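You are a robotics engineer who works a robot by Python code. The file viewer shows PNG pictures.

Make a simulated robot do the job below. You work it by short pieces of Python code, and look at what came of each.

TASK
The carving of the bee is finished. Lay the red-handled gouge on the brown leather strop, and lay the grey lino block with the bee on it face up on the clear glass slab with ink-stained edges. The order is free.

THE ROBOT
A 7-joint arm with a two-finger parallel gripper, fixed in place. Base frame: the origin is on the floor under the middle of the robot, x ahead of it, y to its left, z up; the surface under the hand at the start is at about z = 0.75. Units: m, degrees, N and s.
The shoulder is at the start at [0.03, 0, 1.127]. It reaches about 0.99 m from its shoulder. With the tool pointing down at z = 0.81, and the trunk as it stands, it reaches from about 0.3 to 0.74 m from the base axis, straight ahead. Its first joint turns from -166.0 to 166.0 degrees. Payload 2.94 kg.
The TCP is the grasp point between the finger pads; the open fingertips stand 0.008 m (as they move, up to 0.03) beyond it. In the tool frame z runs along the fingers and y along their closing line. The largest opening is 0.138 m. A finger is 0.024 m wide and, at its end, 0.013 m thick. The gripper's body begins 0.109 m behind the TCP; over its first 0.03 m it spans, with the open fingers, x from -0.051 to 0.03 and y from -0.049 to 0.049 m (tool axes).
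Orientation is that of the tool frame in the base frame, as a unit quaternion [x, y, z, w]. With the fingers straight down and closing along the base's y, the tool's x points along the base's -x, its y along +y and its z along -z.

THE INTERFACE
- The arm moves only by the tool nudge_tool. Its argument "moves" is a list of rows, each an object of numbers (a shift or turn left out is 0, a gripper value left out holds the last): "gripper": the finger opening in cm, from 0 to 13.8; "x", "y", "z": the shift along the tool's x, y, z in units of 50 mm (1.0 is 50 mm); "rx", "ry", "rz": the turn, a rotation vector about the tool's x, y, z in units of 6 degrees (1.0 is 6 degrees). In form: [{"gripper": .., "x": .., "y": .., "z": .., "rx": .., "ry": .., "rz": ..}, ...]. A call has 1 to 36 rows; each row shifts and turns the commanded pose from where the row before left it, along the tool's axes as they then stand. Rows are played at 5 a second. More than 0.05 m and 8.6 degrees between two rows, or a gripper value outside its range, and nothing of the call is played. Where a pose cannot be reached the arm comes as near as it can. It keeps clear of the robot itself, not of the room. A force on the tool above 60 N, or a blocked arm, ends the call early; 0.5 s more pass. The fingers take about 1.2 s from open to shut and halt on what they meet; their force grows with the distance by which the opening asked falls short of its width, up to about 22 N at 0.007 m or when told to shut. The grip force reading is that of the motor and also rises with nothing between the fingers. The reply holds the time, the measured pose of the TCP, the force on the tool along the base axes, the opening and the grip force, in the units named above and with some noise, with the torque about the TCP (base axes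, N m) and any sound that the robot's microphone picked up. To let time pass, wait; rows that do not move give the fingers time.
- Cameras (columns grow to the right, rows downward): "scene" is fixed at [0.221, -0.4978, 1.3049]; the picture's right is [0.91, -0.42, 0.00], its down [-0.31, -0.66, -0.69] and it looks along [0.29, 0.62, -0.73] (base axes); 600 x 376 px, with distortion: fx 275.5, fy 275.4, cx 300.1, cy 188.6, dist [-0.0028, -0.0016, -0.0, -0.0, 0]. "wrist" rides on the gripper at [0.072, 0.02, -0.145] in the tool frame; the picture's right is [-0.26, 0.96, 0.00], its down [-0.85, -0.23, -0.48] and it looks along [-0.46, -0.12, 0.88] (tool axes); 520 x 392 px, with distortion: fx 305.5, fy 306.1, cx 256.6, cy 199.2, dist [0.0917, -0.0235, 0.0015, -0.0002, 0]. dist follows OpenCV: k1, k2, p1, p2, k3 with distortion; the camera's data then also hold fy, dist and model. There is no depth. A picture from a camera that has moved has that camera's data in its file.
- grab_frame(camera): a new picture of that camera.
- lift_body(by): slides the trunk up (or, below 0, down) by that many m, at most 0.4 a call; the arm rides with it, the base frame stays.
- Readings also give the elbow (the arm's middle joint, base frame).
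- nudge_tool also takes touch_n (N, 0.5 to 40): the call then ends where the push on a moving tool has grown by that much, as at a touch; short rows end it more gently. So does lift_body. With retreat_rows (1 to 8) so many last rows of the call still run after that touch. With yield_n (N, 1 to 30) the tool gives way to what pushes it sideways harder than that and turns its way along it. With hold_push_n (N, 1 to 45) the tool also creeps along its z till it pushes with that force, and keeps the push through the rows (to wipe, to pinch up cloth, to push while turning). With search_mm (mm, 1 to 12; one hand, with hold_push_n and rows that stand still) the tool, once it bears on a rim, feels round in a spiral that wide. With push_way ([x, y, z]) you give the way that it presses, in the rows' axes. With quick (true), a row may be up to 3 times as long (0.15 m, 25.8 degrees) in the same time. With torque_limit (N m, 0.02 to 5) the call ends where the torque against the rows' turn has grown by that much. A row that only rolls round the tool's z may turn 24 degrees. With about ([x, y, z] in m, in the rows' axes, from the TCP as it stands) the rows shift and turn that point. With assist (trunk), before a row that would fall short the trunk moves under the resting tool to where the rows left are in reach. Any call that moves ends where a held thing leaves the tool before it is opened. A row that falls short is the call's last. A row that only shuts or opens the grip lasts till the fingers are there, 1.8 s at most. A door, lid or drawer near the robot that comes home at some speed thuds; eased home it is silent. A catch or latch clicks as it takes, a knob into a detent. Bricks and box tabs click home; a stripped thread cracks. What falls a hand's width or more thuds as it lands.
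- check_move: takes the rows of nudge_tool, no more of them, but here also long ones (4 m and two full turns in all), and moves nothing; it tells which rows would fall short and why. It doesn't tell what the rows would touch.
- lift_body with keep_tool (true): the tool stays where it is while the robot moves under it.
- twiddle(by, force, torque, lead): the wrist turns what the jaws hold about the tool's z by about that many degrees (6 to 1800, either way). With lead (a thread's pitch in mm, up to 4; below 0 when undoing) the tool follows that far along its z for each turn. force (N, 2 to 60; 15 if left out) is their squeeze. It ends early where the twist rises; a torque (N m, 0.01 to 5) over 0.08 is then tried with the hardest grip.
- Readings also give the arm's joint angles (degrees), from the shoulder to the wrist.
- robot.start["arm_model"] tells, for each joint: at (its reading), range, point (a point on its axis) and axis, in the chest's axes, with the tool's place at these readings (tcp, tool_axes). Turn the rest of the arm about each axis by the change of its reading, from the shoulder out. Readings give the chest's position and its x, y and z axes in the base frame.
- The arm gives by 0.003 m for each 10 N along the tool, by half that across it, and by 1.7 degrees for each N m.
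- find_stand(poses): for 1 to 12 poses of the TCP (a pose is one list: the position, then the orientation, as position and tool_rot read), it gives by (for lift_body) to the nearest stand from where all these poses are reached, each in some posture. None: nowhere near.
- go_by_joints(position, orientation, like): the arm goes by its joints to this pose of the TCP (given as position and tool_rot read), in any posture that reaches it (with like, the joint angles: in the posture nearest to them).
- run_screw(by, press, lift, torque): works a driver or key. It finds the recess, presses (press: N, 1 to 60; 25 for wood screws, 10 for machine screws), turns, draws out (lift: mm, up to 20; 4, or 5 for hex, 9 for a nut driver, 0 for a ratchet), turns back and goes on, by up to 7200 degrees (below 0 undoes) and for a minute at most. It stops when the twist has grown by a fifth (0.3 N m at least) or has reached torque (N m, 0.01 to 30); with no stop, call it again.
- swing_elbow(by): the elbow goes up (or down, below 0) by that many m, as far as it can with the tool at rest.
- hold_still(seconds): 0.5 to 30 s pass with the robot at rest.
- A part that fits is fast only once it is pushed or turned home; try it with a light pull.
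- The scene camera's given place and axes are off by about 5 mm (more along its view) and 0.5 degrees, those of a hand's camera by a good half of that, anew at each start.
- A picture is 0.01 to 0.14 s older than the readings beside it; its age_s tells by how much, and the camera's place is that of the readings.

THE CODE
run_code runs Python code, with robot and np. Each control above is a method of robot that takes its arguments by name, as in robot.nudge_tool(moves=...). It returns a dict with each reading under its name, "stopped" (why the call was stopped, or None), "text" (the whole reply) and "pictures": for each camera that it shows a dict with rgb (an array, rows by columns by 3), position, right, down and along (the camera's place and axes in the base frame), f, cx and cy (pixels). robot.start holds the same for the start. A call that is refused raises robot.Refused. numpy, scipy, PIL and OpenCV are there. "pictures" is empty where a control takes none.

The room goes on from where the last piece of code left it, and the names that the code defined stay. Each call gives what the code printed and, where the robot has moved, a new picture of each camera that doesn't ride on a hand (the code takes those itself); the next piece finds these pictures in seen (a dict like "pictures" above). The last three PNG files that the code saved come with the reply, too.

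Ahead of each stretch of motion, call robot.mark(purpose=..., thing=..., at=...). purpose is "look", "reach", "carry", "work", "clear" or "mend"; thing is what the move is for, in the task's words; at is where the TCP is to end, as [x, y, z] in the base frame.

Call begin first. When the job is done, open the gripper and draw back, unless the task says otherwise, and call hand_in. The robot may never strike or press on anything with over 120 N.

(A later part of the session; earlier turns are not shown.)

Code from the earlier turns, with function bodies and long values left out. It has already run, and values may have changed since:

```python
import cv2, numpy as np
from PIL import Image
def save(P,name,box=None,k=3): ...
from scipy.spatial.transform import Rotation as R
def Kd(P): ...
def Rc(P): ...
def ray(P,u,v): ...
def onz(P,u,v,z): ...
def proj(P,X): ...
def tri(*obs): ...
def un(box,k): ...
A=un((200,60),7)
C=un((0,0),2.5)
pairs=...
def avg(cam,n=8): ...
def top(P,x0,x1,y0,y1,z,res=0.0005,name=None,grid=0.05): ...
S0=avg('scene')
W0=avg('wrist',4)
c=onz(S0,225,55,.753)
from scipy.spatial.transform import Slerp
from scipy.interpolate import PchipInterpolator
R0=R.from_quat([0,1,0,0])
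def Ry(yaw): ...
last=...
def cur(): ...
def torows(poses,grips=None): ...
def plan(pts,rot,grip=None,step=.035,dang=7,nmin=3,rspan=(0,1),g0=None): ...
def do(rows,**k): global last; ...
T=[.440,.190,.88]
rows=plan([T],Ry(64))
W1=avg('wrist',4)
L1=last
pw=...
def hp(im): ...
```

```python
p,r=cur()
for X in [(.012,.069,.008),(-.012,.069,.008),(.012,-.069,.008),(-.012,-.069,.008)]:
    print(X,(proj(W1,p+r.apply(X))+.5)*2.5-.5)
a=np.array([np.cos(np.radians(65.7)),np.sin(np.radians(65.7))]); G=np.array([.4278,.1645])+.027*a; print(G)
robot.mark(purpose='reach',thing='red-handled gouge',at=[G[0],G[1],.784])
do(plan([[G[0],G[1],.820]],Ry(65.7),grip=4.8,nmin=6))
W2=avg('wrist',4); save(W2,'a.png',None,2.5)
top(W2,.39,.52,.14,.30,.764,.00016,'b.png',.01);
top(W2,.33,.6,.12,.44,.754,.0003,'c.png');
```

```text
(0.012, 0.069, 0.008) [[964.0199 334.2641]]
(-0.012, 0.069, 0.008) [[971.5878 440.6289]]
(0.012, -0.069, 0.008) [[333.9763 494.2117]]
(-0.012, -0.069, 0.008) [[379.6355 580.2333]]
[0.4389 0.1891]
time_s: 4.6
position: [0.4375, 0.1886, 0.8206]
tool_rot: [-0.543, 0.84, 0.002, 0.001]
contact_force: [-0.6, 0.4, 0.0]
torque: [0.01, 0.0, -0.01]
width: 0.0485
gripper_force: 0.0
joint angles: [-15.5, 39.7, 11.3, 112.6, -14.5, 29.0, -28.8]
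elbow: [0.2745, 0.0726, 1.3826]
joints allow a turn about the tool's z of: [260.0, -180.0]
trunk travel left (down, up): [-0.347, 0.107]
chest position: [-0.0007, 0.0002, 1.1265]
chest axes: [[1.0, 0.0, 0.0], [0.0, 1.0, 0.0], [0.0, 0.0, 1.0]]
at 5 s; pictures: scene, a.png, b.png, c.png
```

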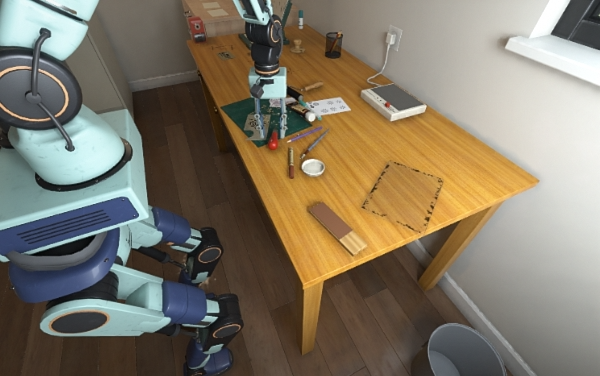

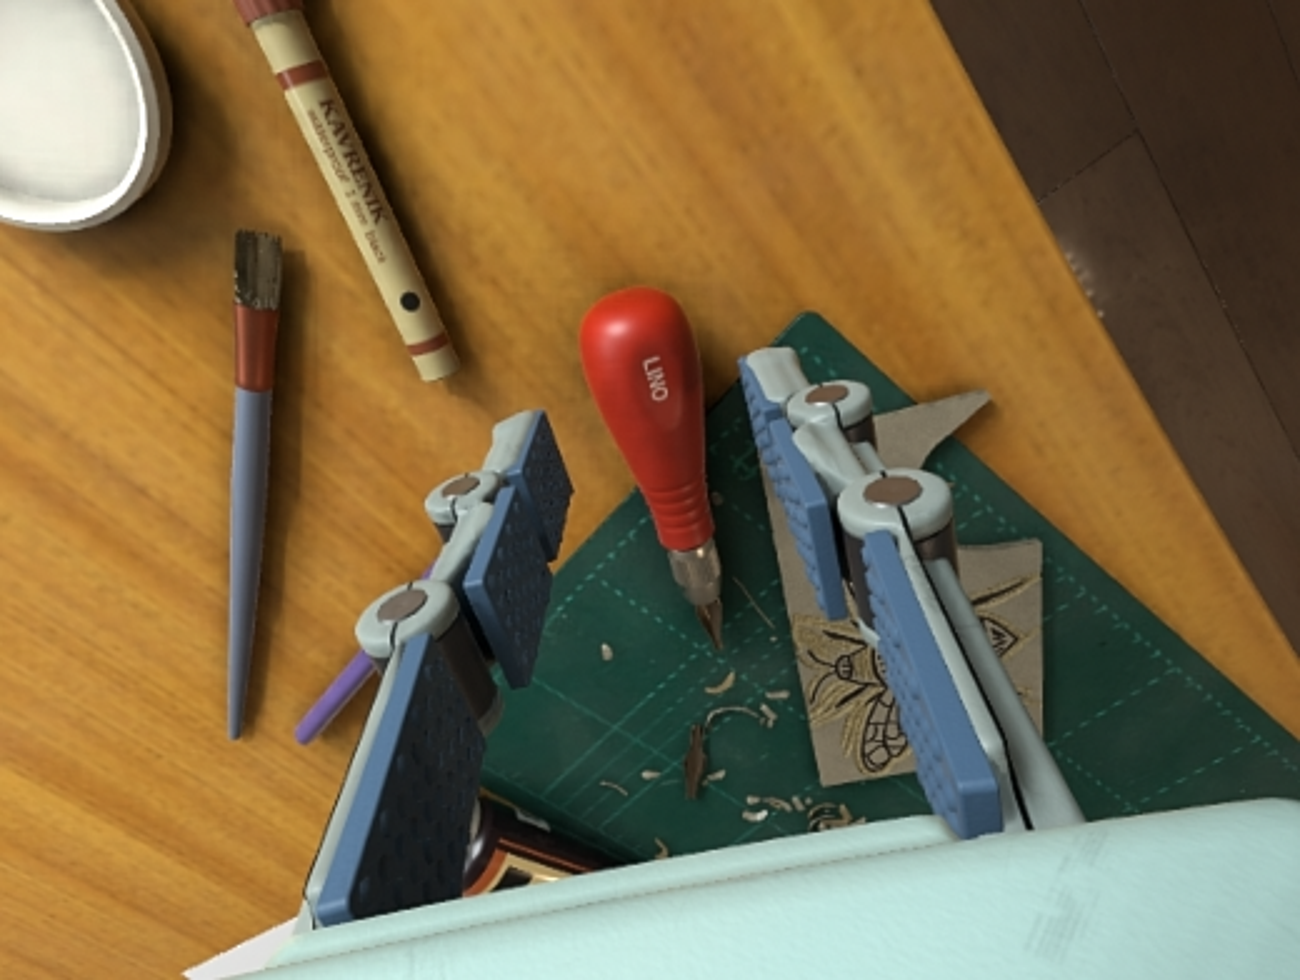

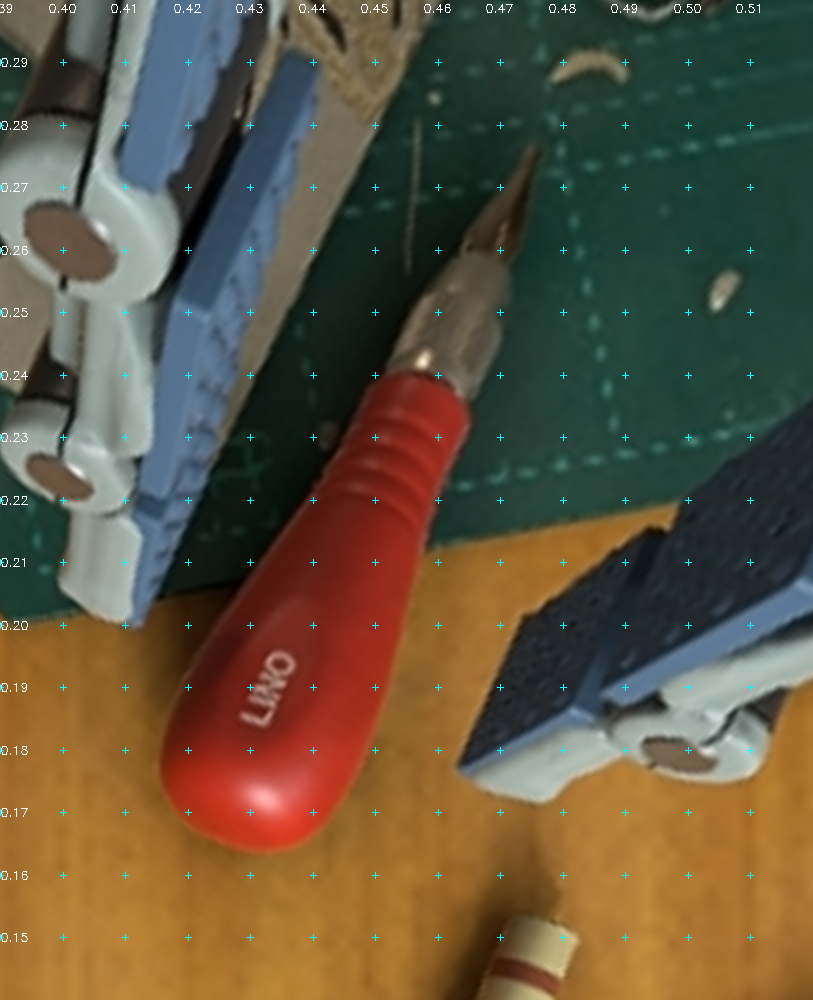

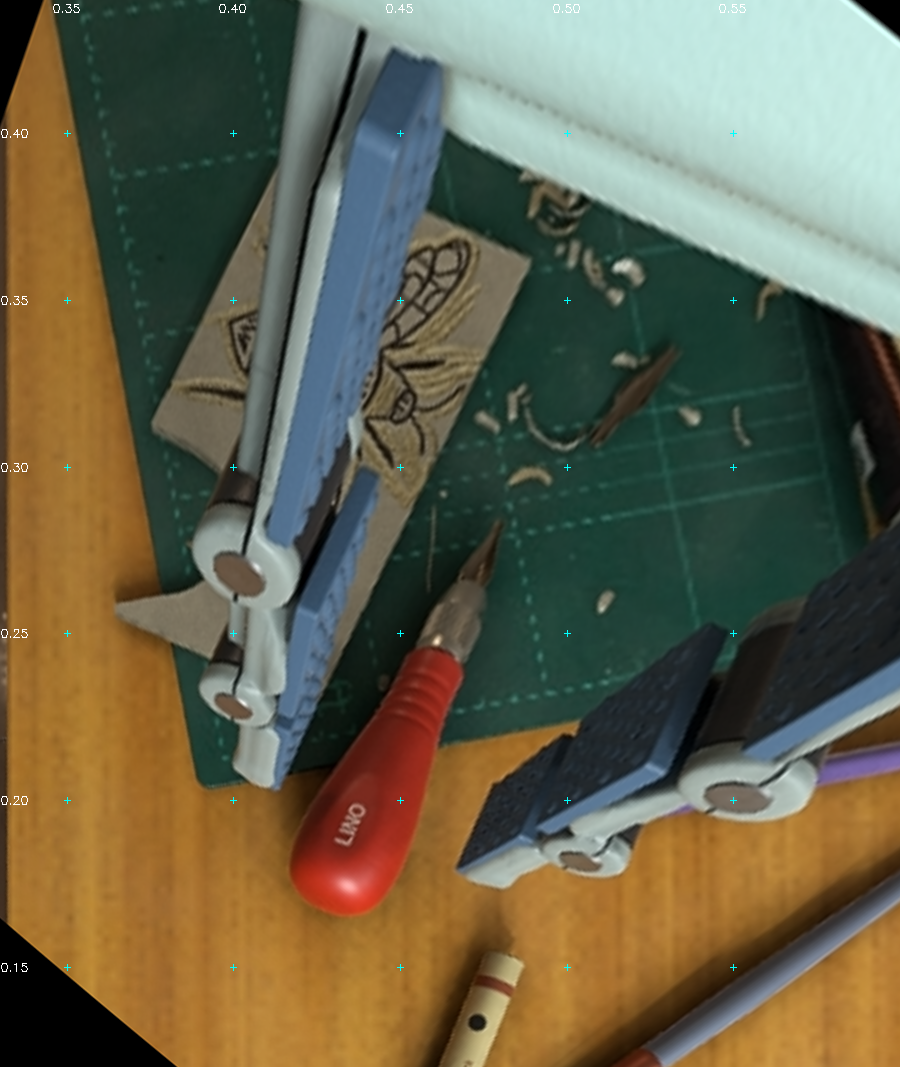

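```python
L2=last
def toolcam(P,L):
    p=np.array(L['position']); r=R.from_quat(L['tool_rot']); Q=dict(P)
    Q['position']=r.inv().apply(P['position']-p)
    for k in ('right','down','along'): Q[k]=r.inv().apply(P[k])
    return Q
TC=toolcam(W2,L2); print({k:TC[k] for k in ('position','right','down','along')})
for z in (.006,.008,.010):
    print(z,[onz(TC,*C(*q),z) for q in [(968,333),(972,440),(346,493),(389,575)]])
for z in (.024,.027,.030):
    print(z,[onz(TC,*C(*q),z) for q in [(739,359),(543,410),(574,489)]])
print(tri((W0,*C(1142,22)),(W1,*C(657,308)),(W2,*C(655,379))))
print(tri((W0,*C(1277,174)),(W1,*C(624,558)),(W2,*C(606,652))))
print(tri((W1,*C(812,676)),(W2,*C(821,786))))
print(tri((W1,*C(933,318)),(W2,*C(989,391))))
```

```text
{'position': array([ 0.0701,  0.0197, -0.1444]), 'right': array([-0.2615,  0.9653,  0.001 ]), 'down': array([-0.85  , -0.2298, -0.474 ]), 'along': array([-0.4572, -0.1247,  0.8806])}
0.006 [array([0.0111, 0.07  , 0.006 ]), array([-0.0125,  0.0694,  0.006 ]), array([ 0.0105, -0.0641,  0.006 ]), array([-0.012, -0.064,  0.006])]
0.008 [array([0.0103, 0.0707, 0.008 ]), array([-0.0136,  0.0701,  0.008 ]), array([ 0.0097, -0.0652,  0.008 ]), array([-0.0131, -0.0651,  0.008 ])]
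0.01 [array([0.0095, 0.0714, 0.01  ]), array([-0.0147,  0.0707,  0.01  ]), array([ 0.0089, -0.0663,  0.01  ]), array([-0.0142, -0.0662,  0.01  ])]
0.024 [array([0.0117, 0.0265, 0.024 ]), array([ 0.0116, -0.0205,  0.024 ]), array([-0.0102, -0.0198,  0.024 ])]
0.027 [array([0.0107, 0.0266, 0.027 ]), array([ 0.0106, -0.0212,  0.027 ]), array([-0.0117, -0.0205,  0.027 ])]
0.03 [array([0.0096, 0.0267, 0.03  ]), array([ 0.0095, -0.0219,  0.03  ]), array([-0.0131, -0.0212,  0.03  ])]
(array([0.431 , 0.1853, 0.7751]), [0.0005, 0.0012, 0.0014])
(array([0.5147, 0.2613, 0.7493]), [0.0005, 0.0011, 0.0014])
(array([0.4903, 0.3615, 0.7539]), [0.0008, 0.0008])
(array([0.3656, 0.2507, 0.7644]), [0.0005, 0.0005])
at 5 s; pictures: none, as the robot has not moved
```

```python
def fix(P,L):
    Q=dict(P); Q['position']=P['position']+R.from_quat(L['tool_rot']).apply([.001,-.0027,-.002]); return Q
robot.mark(purpose='reach',thing='red-handled gouge',at=[.4398,.1885,.785])
do(plan([[.4395,.1885,.805],[.4398,.1885,.785]],Ry(65.7),nmin=5),touch_n=5)
if not last['stopped']:
    do([dict(gripper=3.8),dict(gripper=3.0),dict(gripper=2.0),{},{}])
L3=last;W3=avg('wrist',3); save(W3,'a.png',None,2.5)
```

```text
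time_s: 6.5
position: [0.4388, 0.1895, 0.7847]
tool_rot: [-0.543, 0.84, 0.002, 0.001]
contact_force: [-0.2, 0.1, 0.5]
torque: [0.0, 0.01, 0.0]
width: 0.0485
gripper_force: 0.1
joint angles: [-16.6, 44.6, 9.7, 111.5, -15.7, 25.2, -28.0]
elbow: [0.2917, 0.0846, 1.359]
joints allow a turn about the tool's z of: [270.0, -180.0]
trunk travel left (down, up): [-0.347, 0.107]
chest position: [-0.0007, 0.0002, 1.1265]
chest axes: [[1.0, 0.0, 0.0], [0.0, 1.0, 0.0], [0.0, 0.0, 1.0]]
time_s: 8.3
position: [0.4387, 0.1892, 0.7845]
tool_rot: [-0.543, 0.84, 0.002, 0.001]
contact_force: [-0.1, -0.1, 0.5]
mean force: [-0.07, -0.07, 0.18]
torque: [0.04, 0.0, -0.02]
width: 0.0302
gripper_force: 18.0
joint angles: [-16.6, 44.6, 9.7, 111.5, -15.7, 25.2, -28.0]
elbow: [0.2925, 0.0832, 1.3599]
joints allow a turn about the tool's z of: [270.0, -180.0]
trunk travel left (down, up): [-0.347, 0.107]
chest position: [-0.0007, 0.0002, 1.1265]
chest axes: [[1.0, 0.0, 0.0], [0.0, 1.0, 0.0], [0.0, 0.0, 1.0]]
at 8 s; pictures: scene, a.png
```

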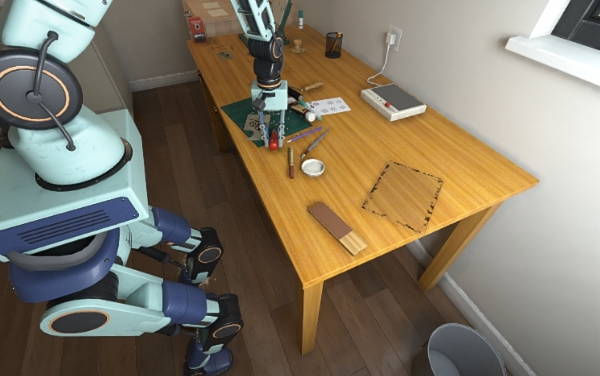

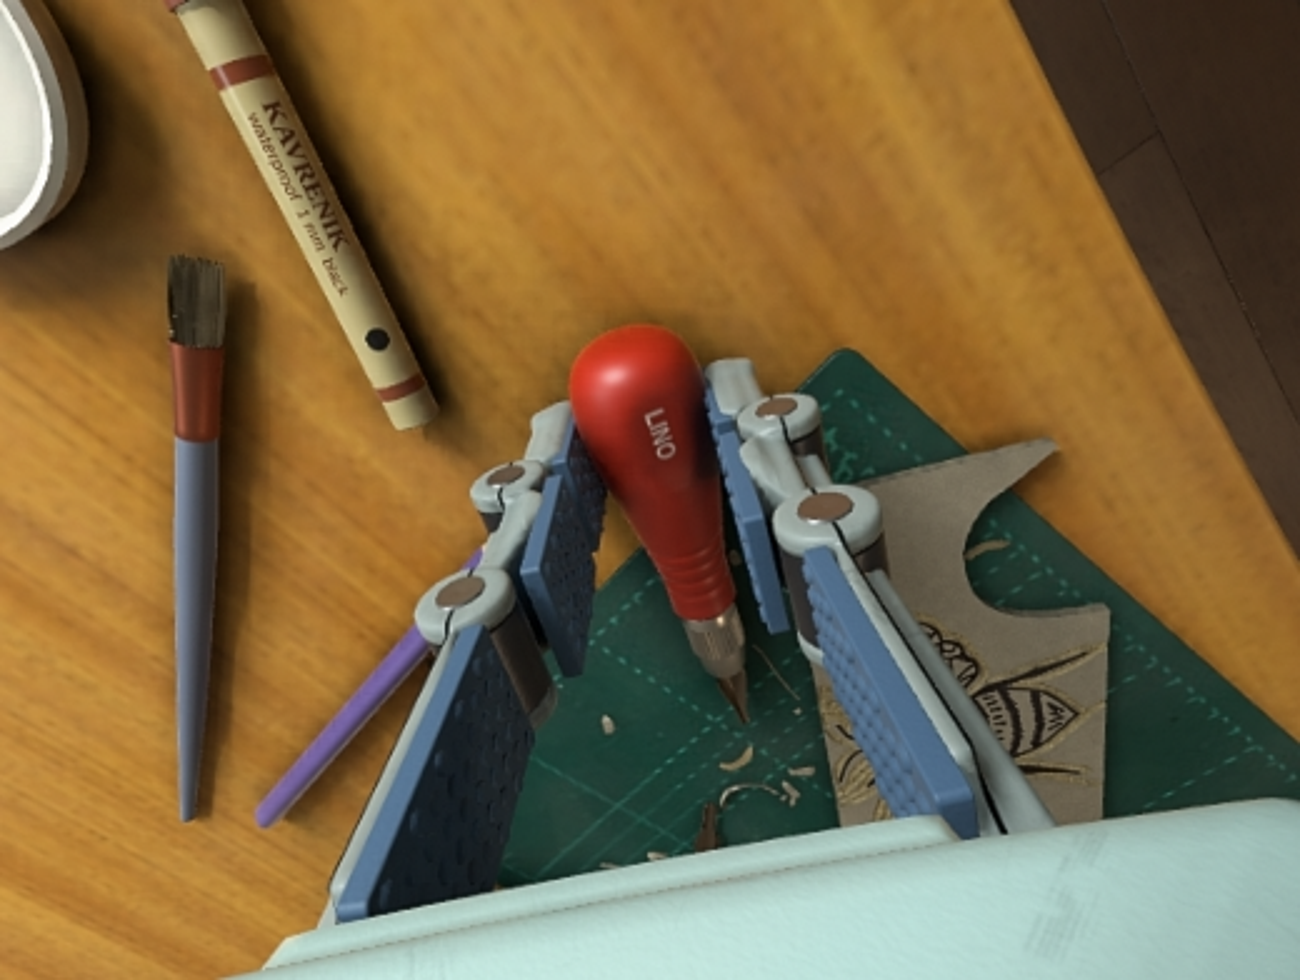

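```python
F0=fix(W0,robot.start)
lc=np.array([onz(F0,*pairs[k][1],.762) for k in ('lea1','lea2','lea3','lea4')]); print(lc,lc.mean(0))
d=(lc[0]+lc[1]-lc[2]-lc[3])/2; yaw=np.degrees(np.arctan2(d[1],d[0])); print(yaw,np.linalg.norm(d))
P=lc.mean(0)-.034*d/np.linalg.norm(d)
rows=plan([[.4395,.187,.825],[.444,.12,.865],[.460,-.11,.865],[P[0],P[1],.825]],Ry(yaw),rspan=(.1,.95))
print(len(rows),robot.check_move(moves=rows)['text'])
robot.mark(purpose='carry',thing='red-handled gouge',at=[P[0],P[1],.796])
do(rows)
L4=last;W4=avg('wrist',4); save(W4,'a.png',None,2.5); F4=fix(W4,L4)
top(F4,.39,.54,-.28,-.06,.762,.00022,'b.png',.01);
S4=avg('scene',4); save(S4,'c.png',(290,150,400,270),8)
```

```text
[[ 0.4244 -0.1047  0.762 ]
 [ 0.4647 -0.0976  0.762 ]
 [ 0.4905 -0.2048  0.762 ]
 [ 0.449  -0.2128  0.762 ]] [ 0.4572 -0.155   0.762 ]
103.19337452361505 0.11052864288127157
17 every row is in reach
time_s: 12.1
position: [0.4646, -0.1896, 0.8281]
tool_rot: [0.782, -0.623, 0.004, 0.002]
contact_force: [-0.3, 0.2, -0.4]
torque: [-0.01, 0.04, 0.04]
width: 0.0302
gripper_force: 18.0
joint angles: [39.4, 42.3, 20.4, 107.8, -25.3, 34.0, -105.7]
elbow: [0.2419, -0.1624, 1.3727]
joints allow a turn about the tool's z of: [350.0, -90.0]
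trunk travel left (down, up): [-0.347, 0.107]
chest position: [-0.0007, 0.0001, 1.1265]
chest axes: [[1.0, 0.0, 0.0], [0.0, 1.0, 0.0001], [0.0, -0.0001, 1.0]]
at 12 s; pictures: scene, a.png, b.png, c.png
```

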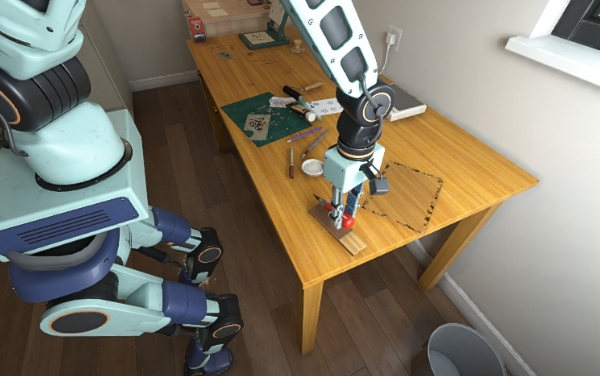

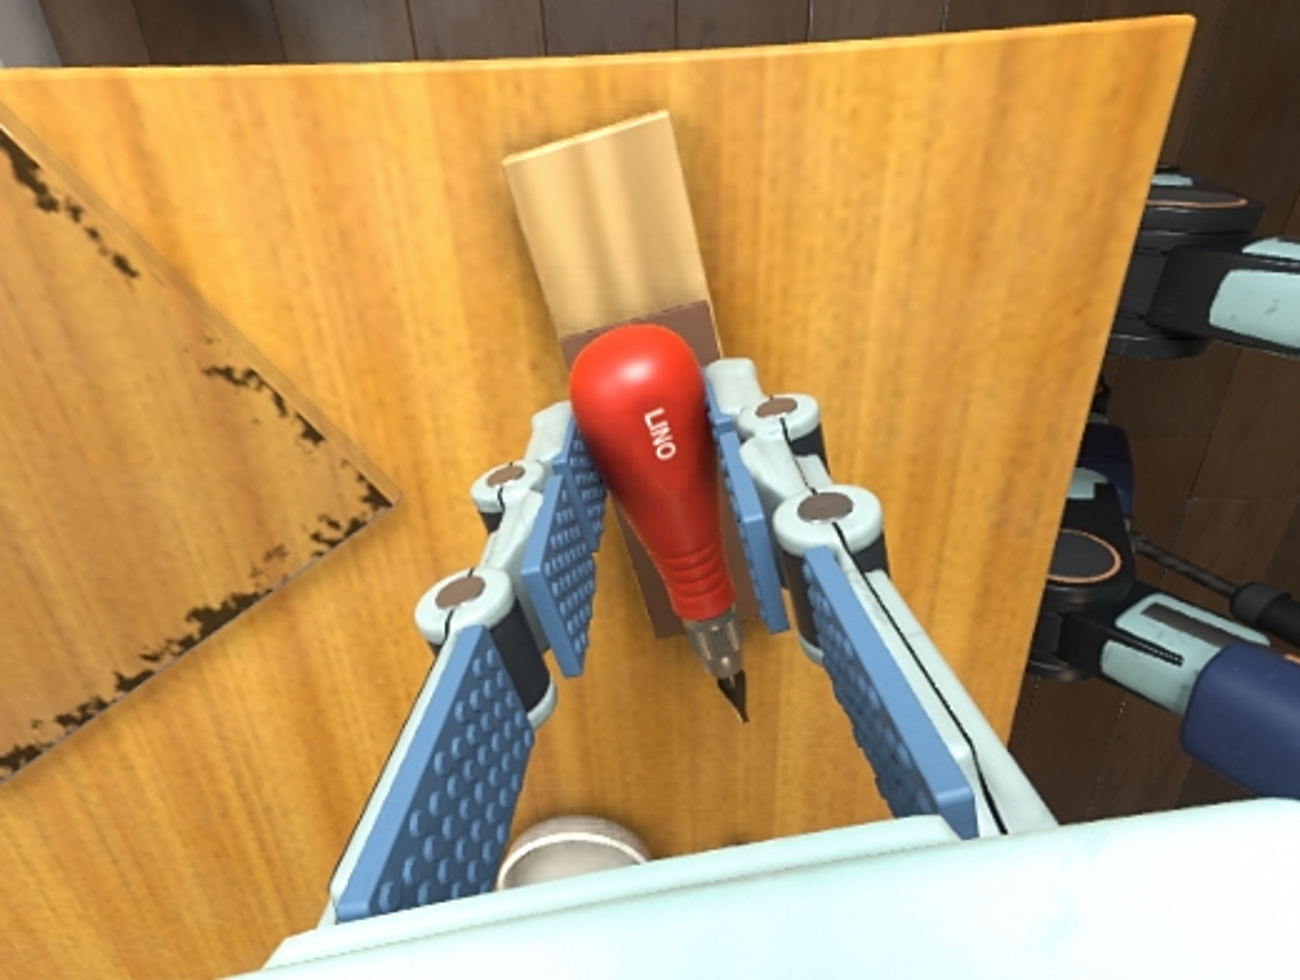

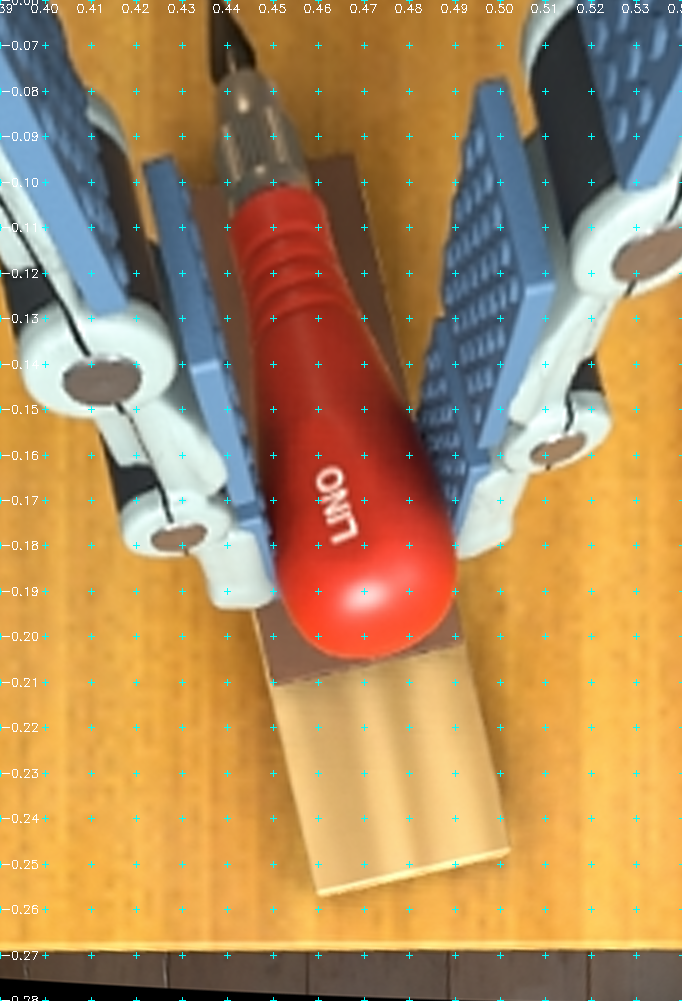

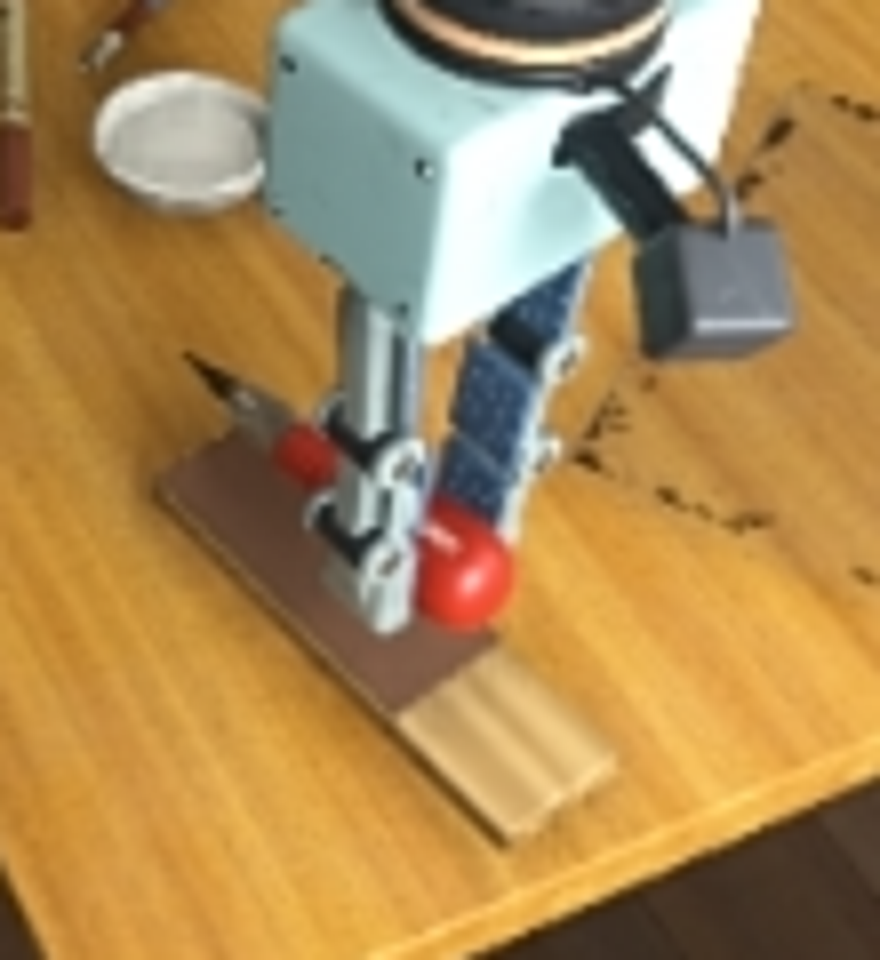

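```python
for k,b in {'lea2':C(655,637),'lea3':C(560,338),'lea4':C(707,299),'wood3':C(503,163),'wood4':C(668,113),'slab1':C(400,500),'tablec':C(1194,16)}.items(): print(k,*tri((F0,*pairs[k][1]),(F4,*b)))
Rp=Ry(102.7)*R.from_euler('y',1.0,degrees=True)
print('tip dir',Rp.apply([-1,0,0]))
robot.mark(purpose='carry',thing='red-handled gouge',at=[.466,-.186,.796])
rows=torows([([.4655,-.1875,.820],Rp),([.466,-.186,.810],Rp),([.466,-.186,.805],Rp)]+[([.466,-.186,z],Rp) for z in np.arange(.803,.7905,-.0015)])
do(rows,touch_n=1.8)
L5=last;W5=avg('wrist',3); save(W5,'a.png',None,2.5)
S5=avg('scene',4); save(S5,'c.png',(290,170,390,270),9)
```

```text
lea2 [ 0.4661 -0.0968  0.7648] [0.0019, 0.0019]
lea3 [ 0.4904 -0.2028  0.7659] [0.0008, 0.0008]
lea4 [ 0.4494 -0.2116  0.764 ] [0.0007, 0.0007]
wood3 [ 0.5001 -0.2471  0.7632] [0.0015, 0.0015]
wood4 [ 0.4588 -0.2565  0.7613] [0.0009, 0.0009]
slab1 [ 0.5488 -0.149   0.7576] [0.0004, 0.0004]
tablec [ 0.3318 -0.2694  0.7495] [0.0009, 0.0009]
tip dir [-0.2198  0.9754 -0.0175]
time_s: 14.6
position: [0.4672, -0.1845, 0.7993]
tool_rot: [0.783, -0.622, 0.005, 0.006]
contact_force: [0.2, 0.4, -0.1]
torque: [0.0, 0.01, 0.02]
width: 0.0302
gripper_force: 17.9
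joint angles: [36.7, 45.6, 18.0, 107.4, -27.2, 30.9, -103.2]
elbow: [0.2612, -0.1591, 1.3546]
joints allow a turn about the tool's z of: [350.0, -100.0]
trunk travel left (down, up): [-0.347, 0.107]
chest position: [-0.0007, 0.0002, 1.1264]
chest axes: [[1.0, 0.0, 0.0], [0.0, 1.0, 0.0], [0.0, 0.0, 1.0]]
stopped in row 8: the force on the tool changed by as much as was asked; the commanded pose now lies on the row's line, as far along as the tool got
at 15 s; pictures: scene, a.png, c.png
```

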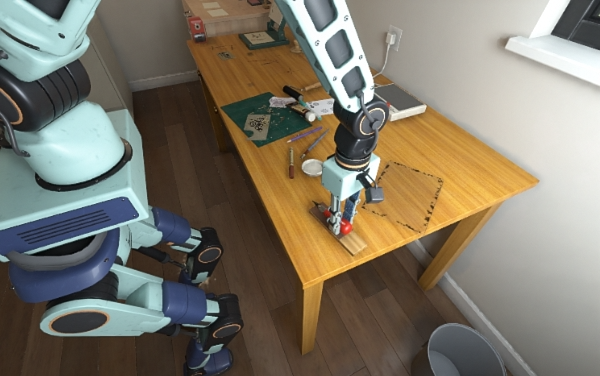

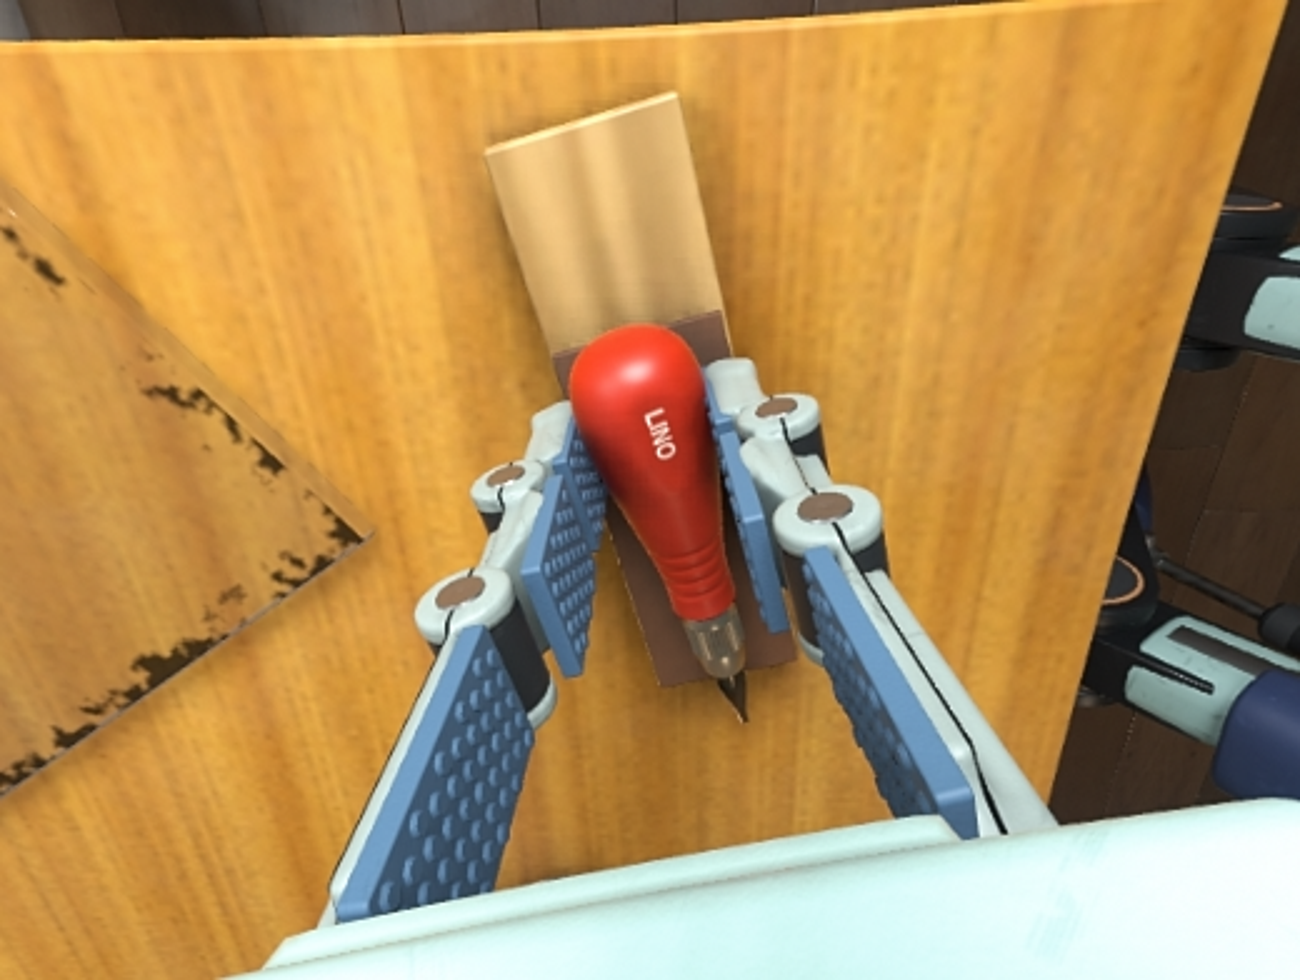

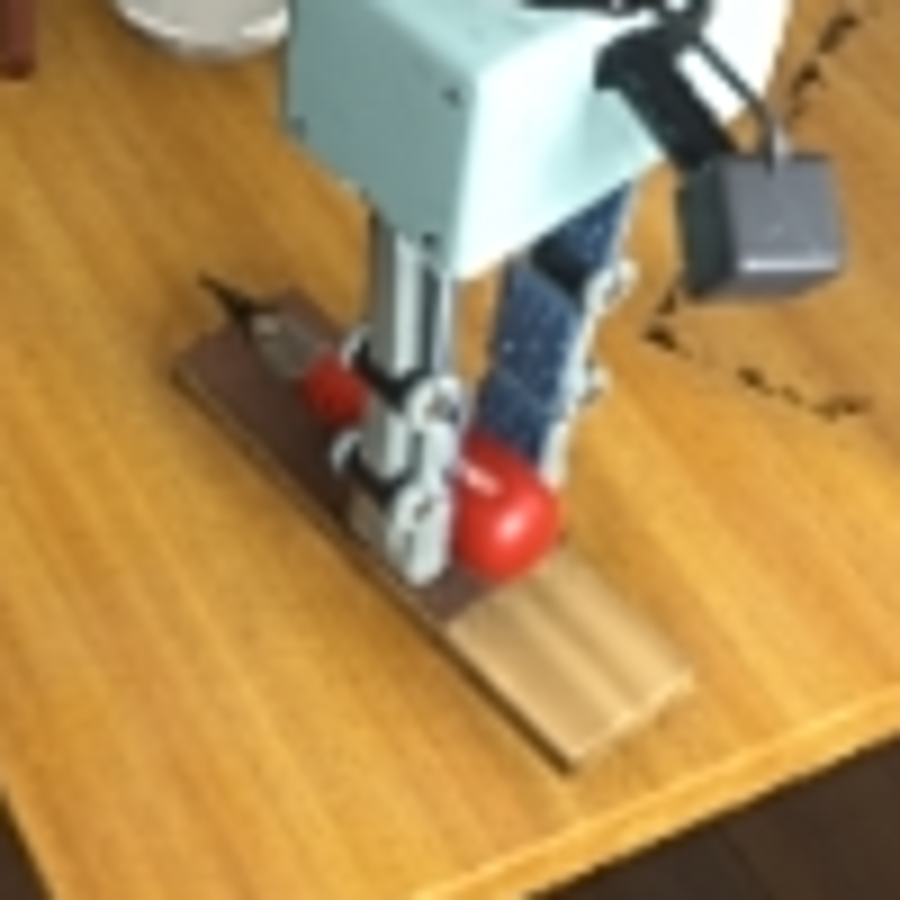

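```python
robot.mark(purpose='clear',thing='red-handled gouge',at=[.467,-.185,.80])
do([dict(gripper=3.2),dict(gripper=3.6),dict(gripper=4.0),dict(gripper=4.6),{},{}])
L6=last;W6=avg('wrist',3); save(W6,'a.png',None,2.5)
S6=avg('scene',4); save(S6,'c.png',(290,170,390,270),9)
```

```text
time_s: 16.1
position: [0.4671, -0.1845, 0.7993]
tool_rot: [0.783, -0.622, 0.005, 0.006]
contact_force: [-0.2, 0.5, 0.5]
mean force: [0.0, 0.09, -0.18]
torque: [-0.01, 0.04, -0.04]
width: 0.0453
gripper_force: 0.0
joint angles: [36.7, 45.6, 18.0, 107.4, -27.2, 30.9, -103.2]
elbow: [0.2612, -0.1591, 1.3546]
joints allow a turn about the tool's z of: [350.0, -100.0]
trunk travel left (down, up): [-0.347, 0.107]
chest position: [-0.0007, 0.0002, 1.1265]
chest axes: [[1.0, 0.0, 0.0], [0.0, 1.0, 0.0], [0.0, 0.0, 1.0]]
at 16 s; pictures: scene, a.png, c.png
```

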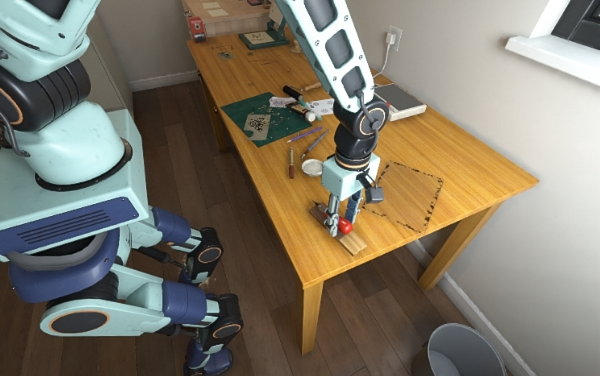

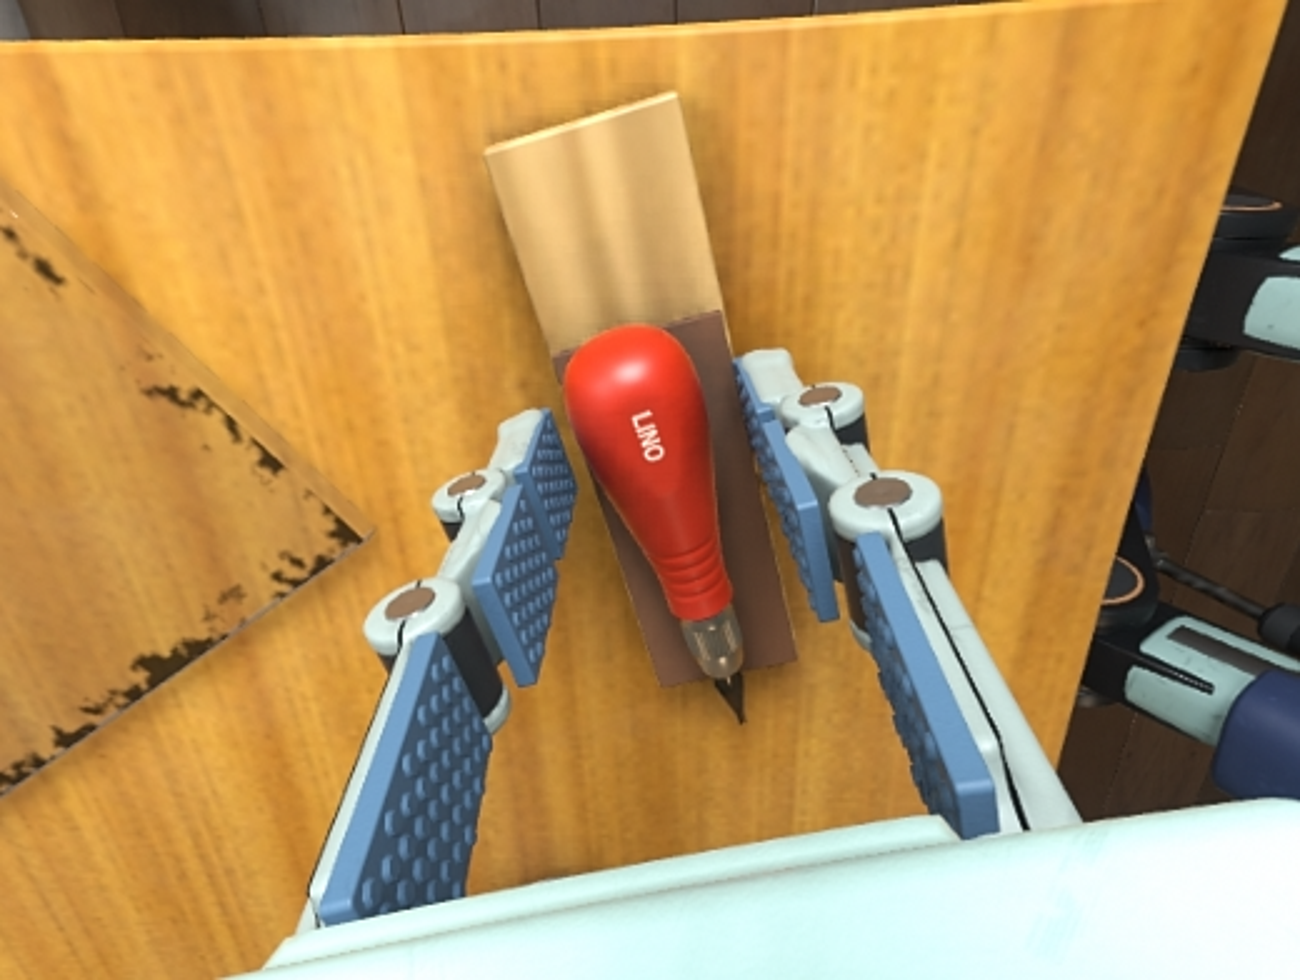

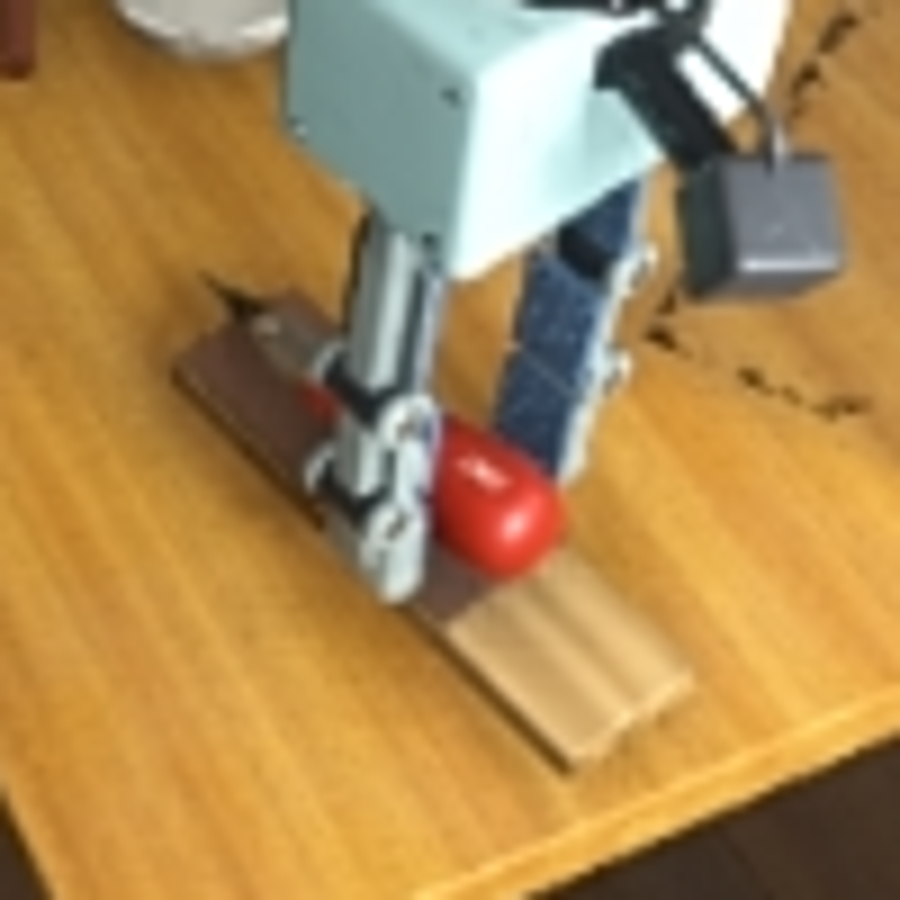

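```python
F1=fix(W1,L1);F2=fix(W2,L2);F3=fix(W3,L3)
bc={k:onz(F1,*C(*q),.756) for k,q in dict(b1=(1000,637),b2=(812,676),b3=(746,375),b4=(933,318),b5=(986,449)).items()};print(bc)
a=bc['b2']-bc['b3'];a/=np.linalg.norm(a);n=np.array([-a[1],a[0],0]);byaw=np.degrees(np.arctan2(a[1],a[0]))
print(byaw,{k:(round((v-bc['b3'])@a,4),round((v-bc['b3'])@n,4)) for k,v in bc.items()})
G=bc['b3']+.079*a+.040*n;print(G)
rows=plan([[.467,-.1835,.845],[.460,-.11,.885],[.433,.24,.875],[G[0],G[1],.815]],Ry(byaw),rspan=(.12,.92))
for i,r_ in enumerate(rows): r_['gripper']=5.6 if i<3 else 9.6
print(len(rows),robot.check_move(moves=rows)['text'])
robot.mark(purpose='reach',thing='grey lino block with the bee',at=[G[0],G[1],.775])
do(rows)
L7=last;W7=avg('wrist',4); save(W7,'a.png',None,2.5);F7=fix(W7,L7)
top(F7,.34,.52,.21,.41,.756,.0002,'b.png',.01);
S7=avg('scene',4); save(S7,'c.png',(290,170,390,270),9)
```

```text
{'b1': array([0.419 , 0.3931, 0.756 ]), 'b2': array([0.4931, 0.3591, 0.756 ]), 'b3': array([0.4284, 0.2266, 0.756 ]), 'b4': array([0.3669, 0.2534, 0.756 ]), 'b5': array([0.3783, 0.3102, 0.756 ])}
63.95620398435776 {'b1': (np.float64(0.1455), np.float64(0.0815)), 'b2': (np.float64(0.1474), np.float64(0.0)), 'b3': (np.float64(0.0), np.float64(0.0)), 'b4': (np.float64(-0.0029), np.float64(0.0669)), 'b5': (np.float64(0.0531), np.float64(0.0817))}
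[0.4271 0.3152 0.756 ]
23 every row is in reach
time_s: 21.1
position: [0.4286, 0.3139, 0.8152]
tool_rot: [-0.529, 0.849, -0.001, -0.002]
contact_force: [0.3, 0.1, 0.1]
torque: [0.0, -0.03, 0.05]
width: 0.0954
gripper_force: 0.1
joint angles: [-28.4, 46.3, 13.2, 99.6, -16.5, 36.2, -12.9]
elbow: [0.2755, 0.142, 1.3502]
joints allow a turn about the tool's z of: [240.0, -190.0]
trunk travel left (down, up): [-0.347, 0.107]
chest position: [-0.0006, 0.0003, 1.1265]
chest axes: [[1.0, 0.0, -0.0001], [0.0, 1.0, -0.0001], [0.0001, 0.0001, 1.0]]
at 21 s; pictures: scene, a.png, b.png, c.png
```

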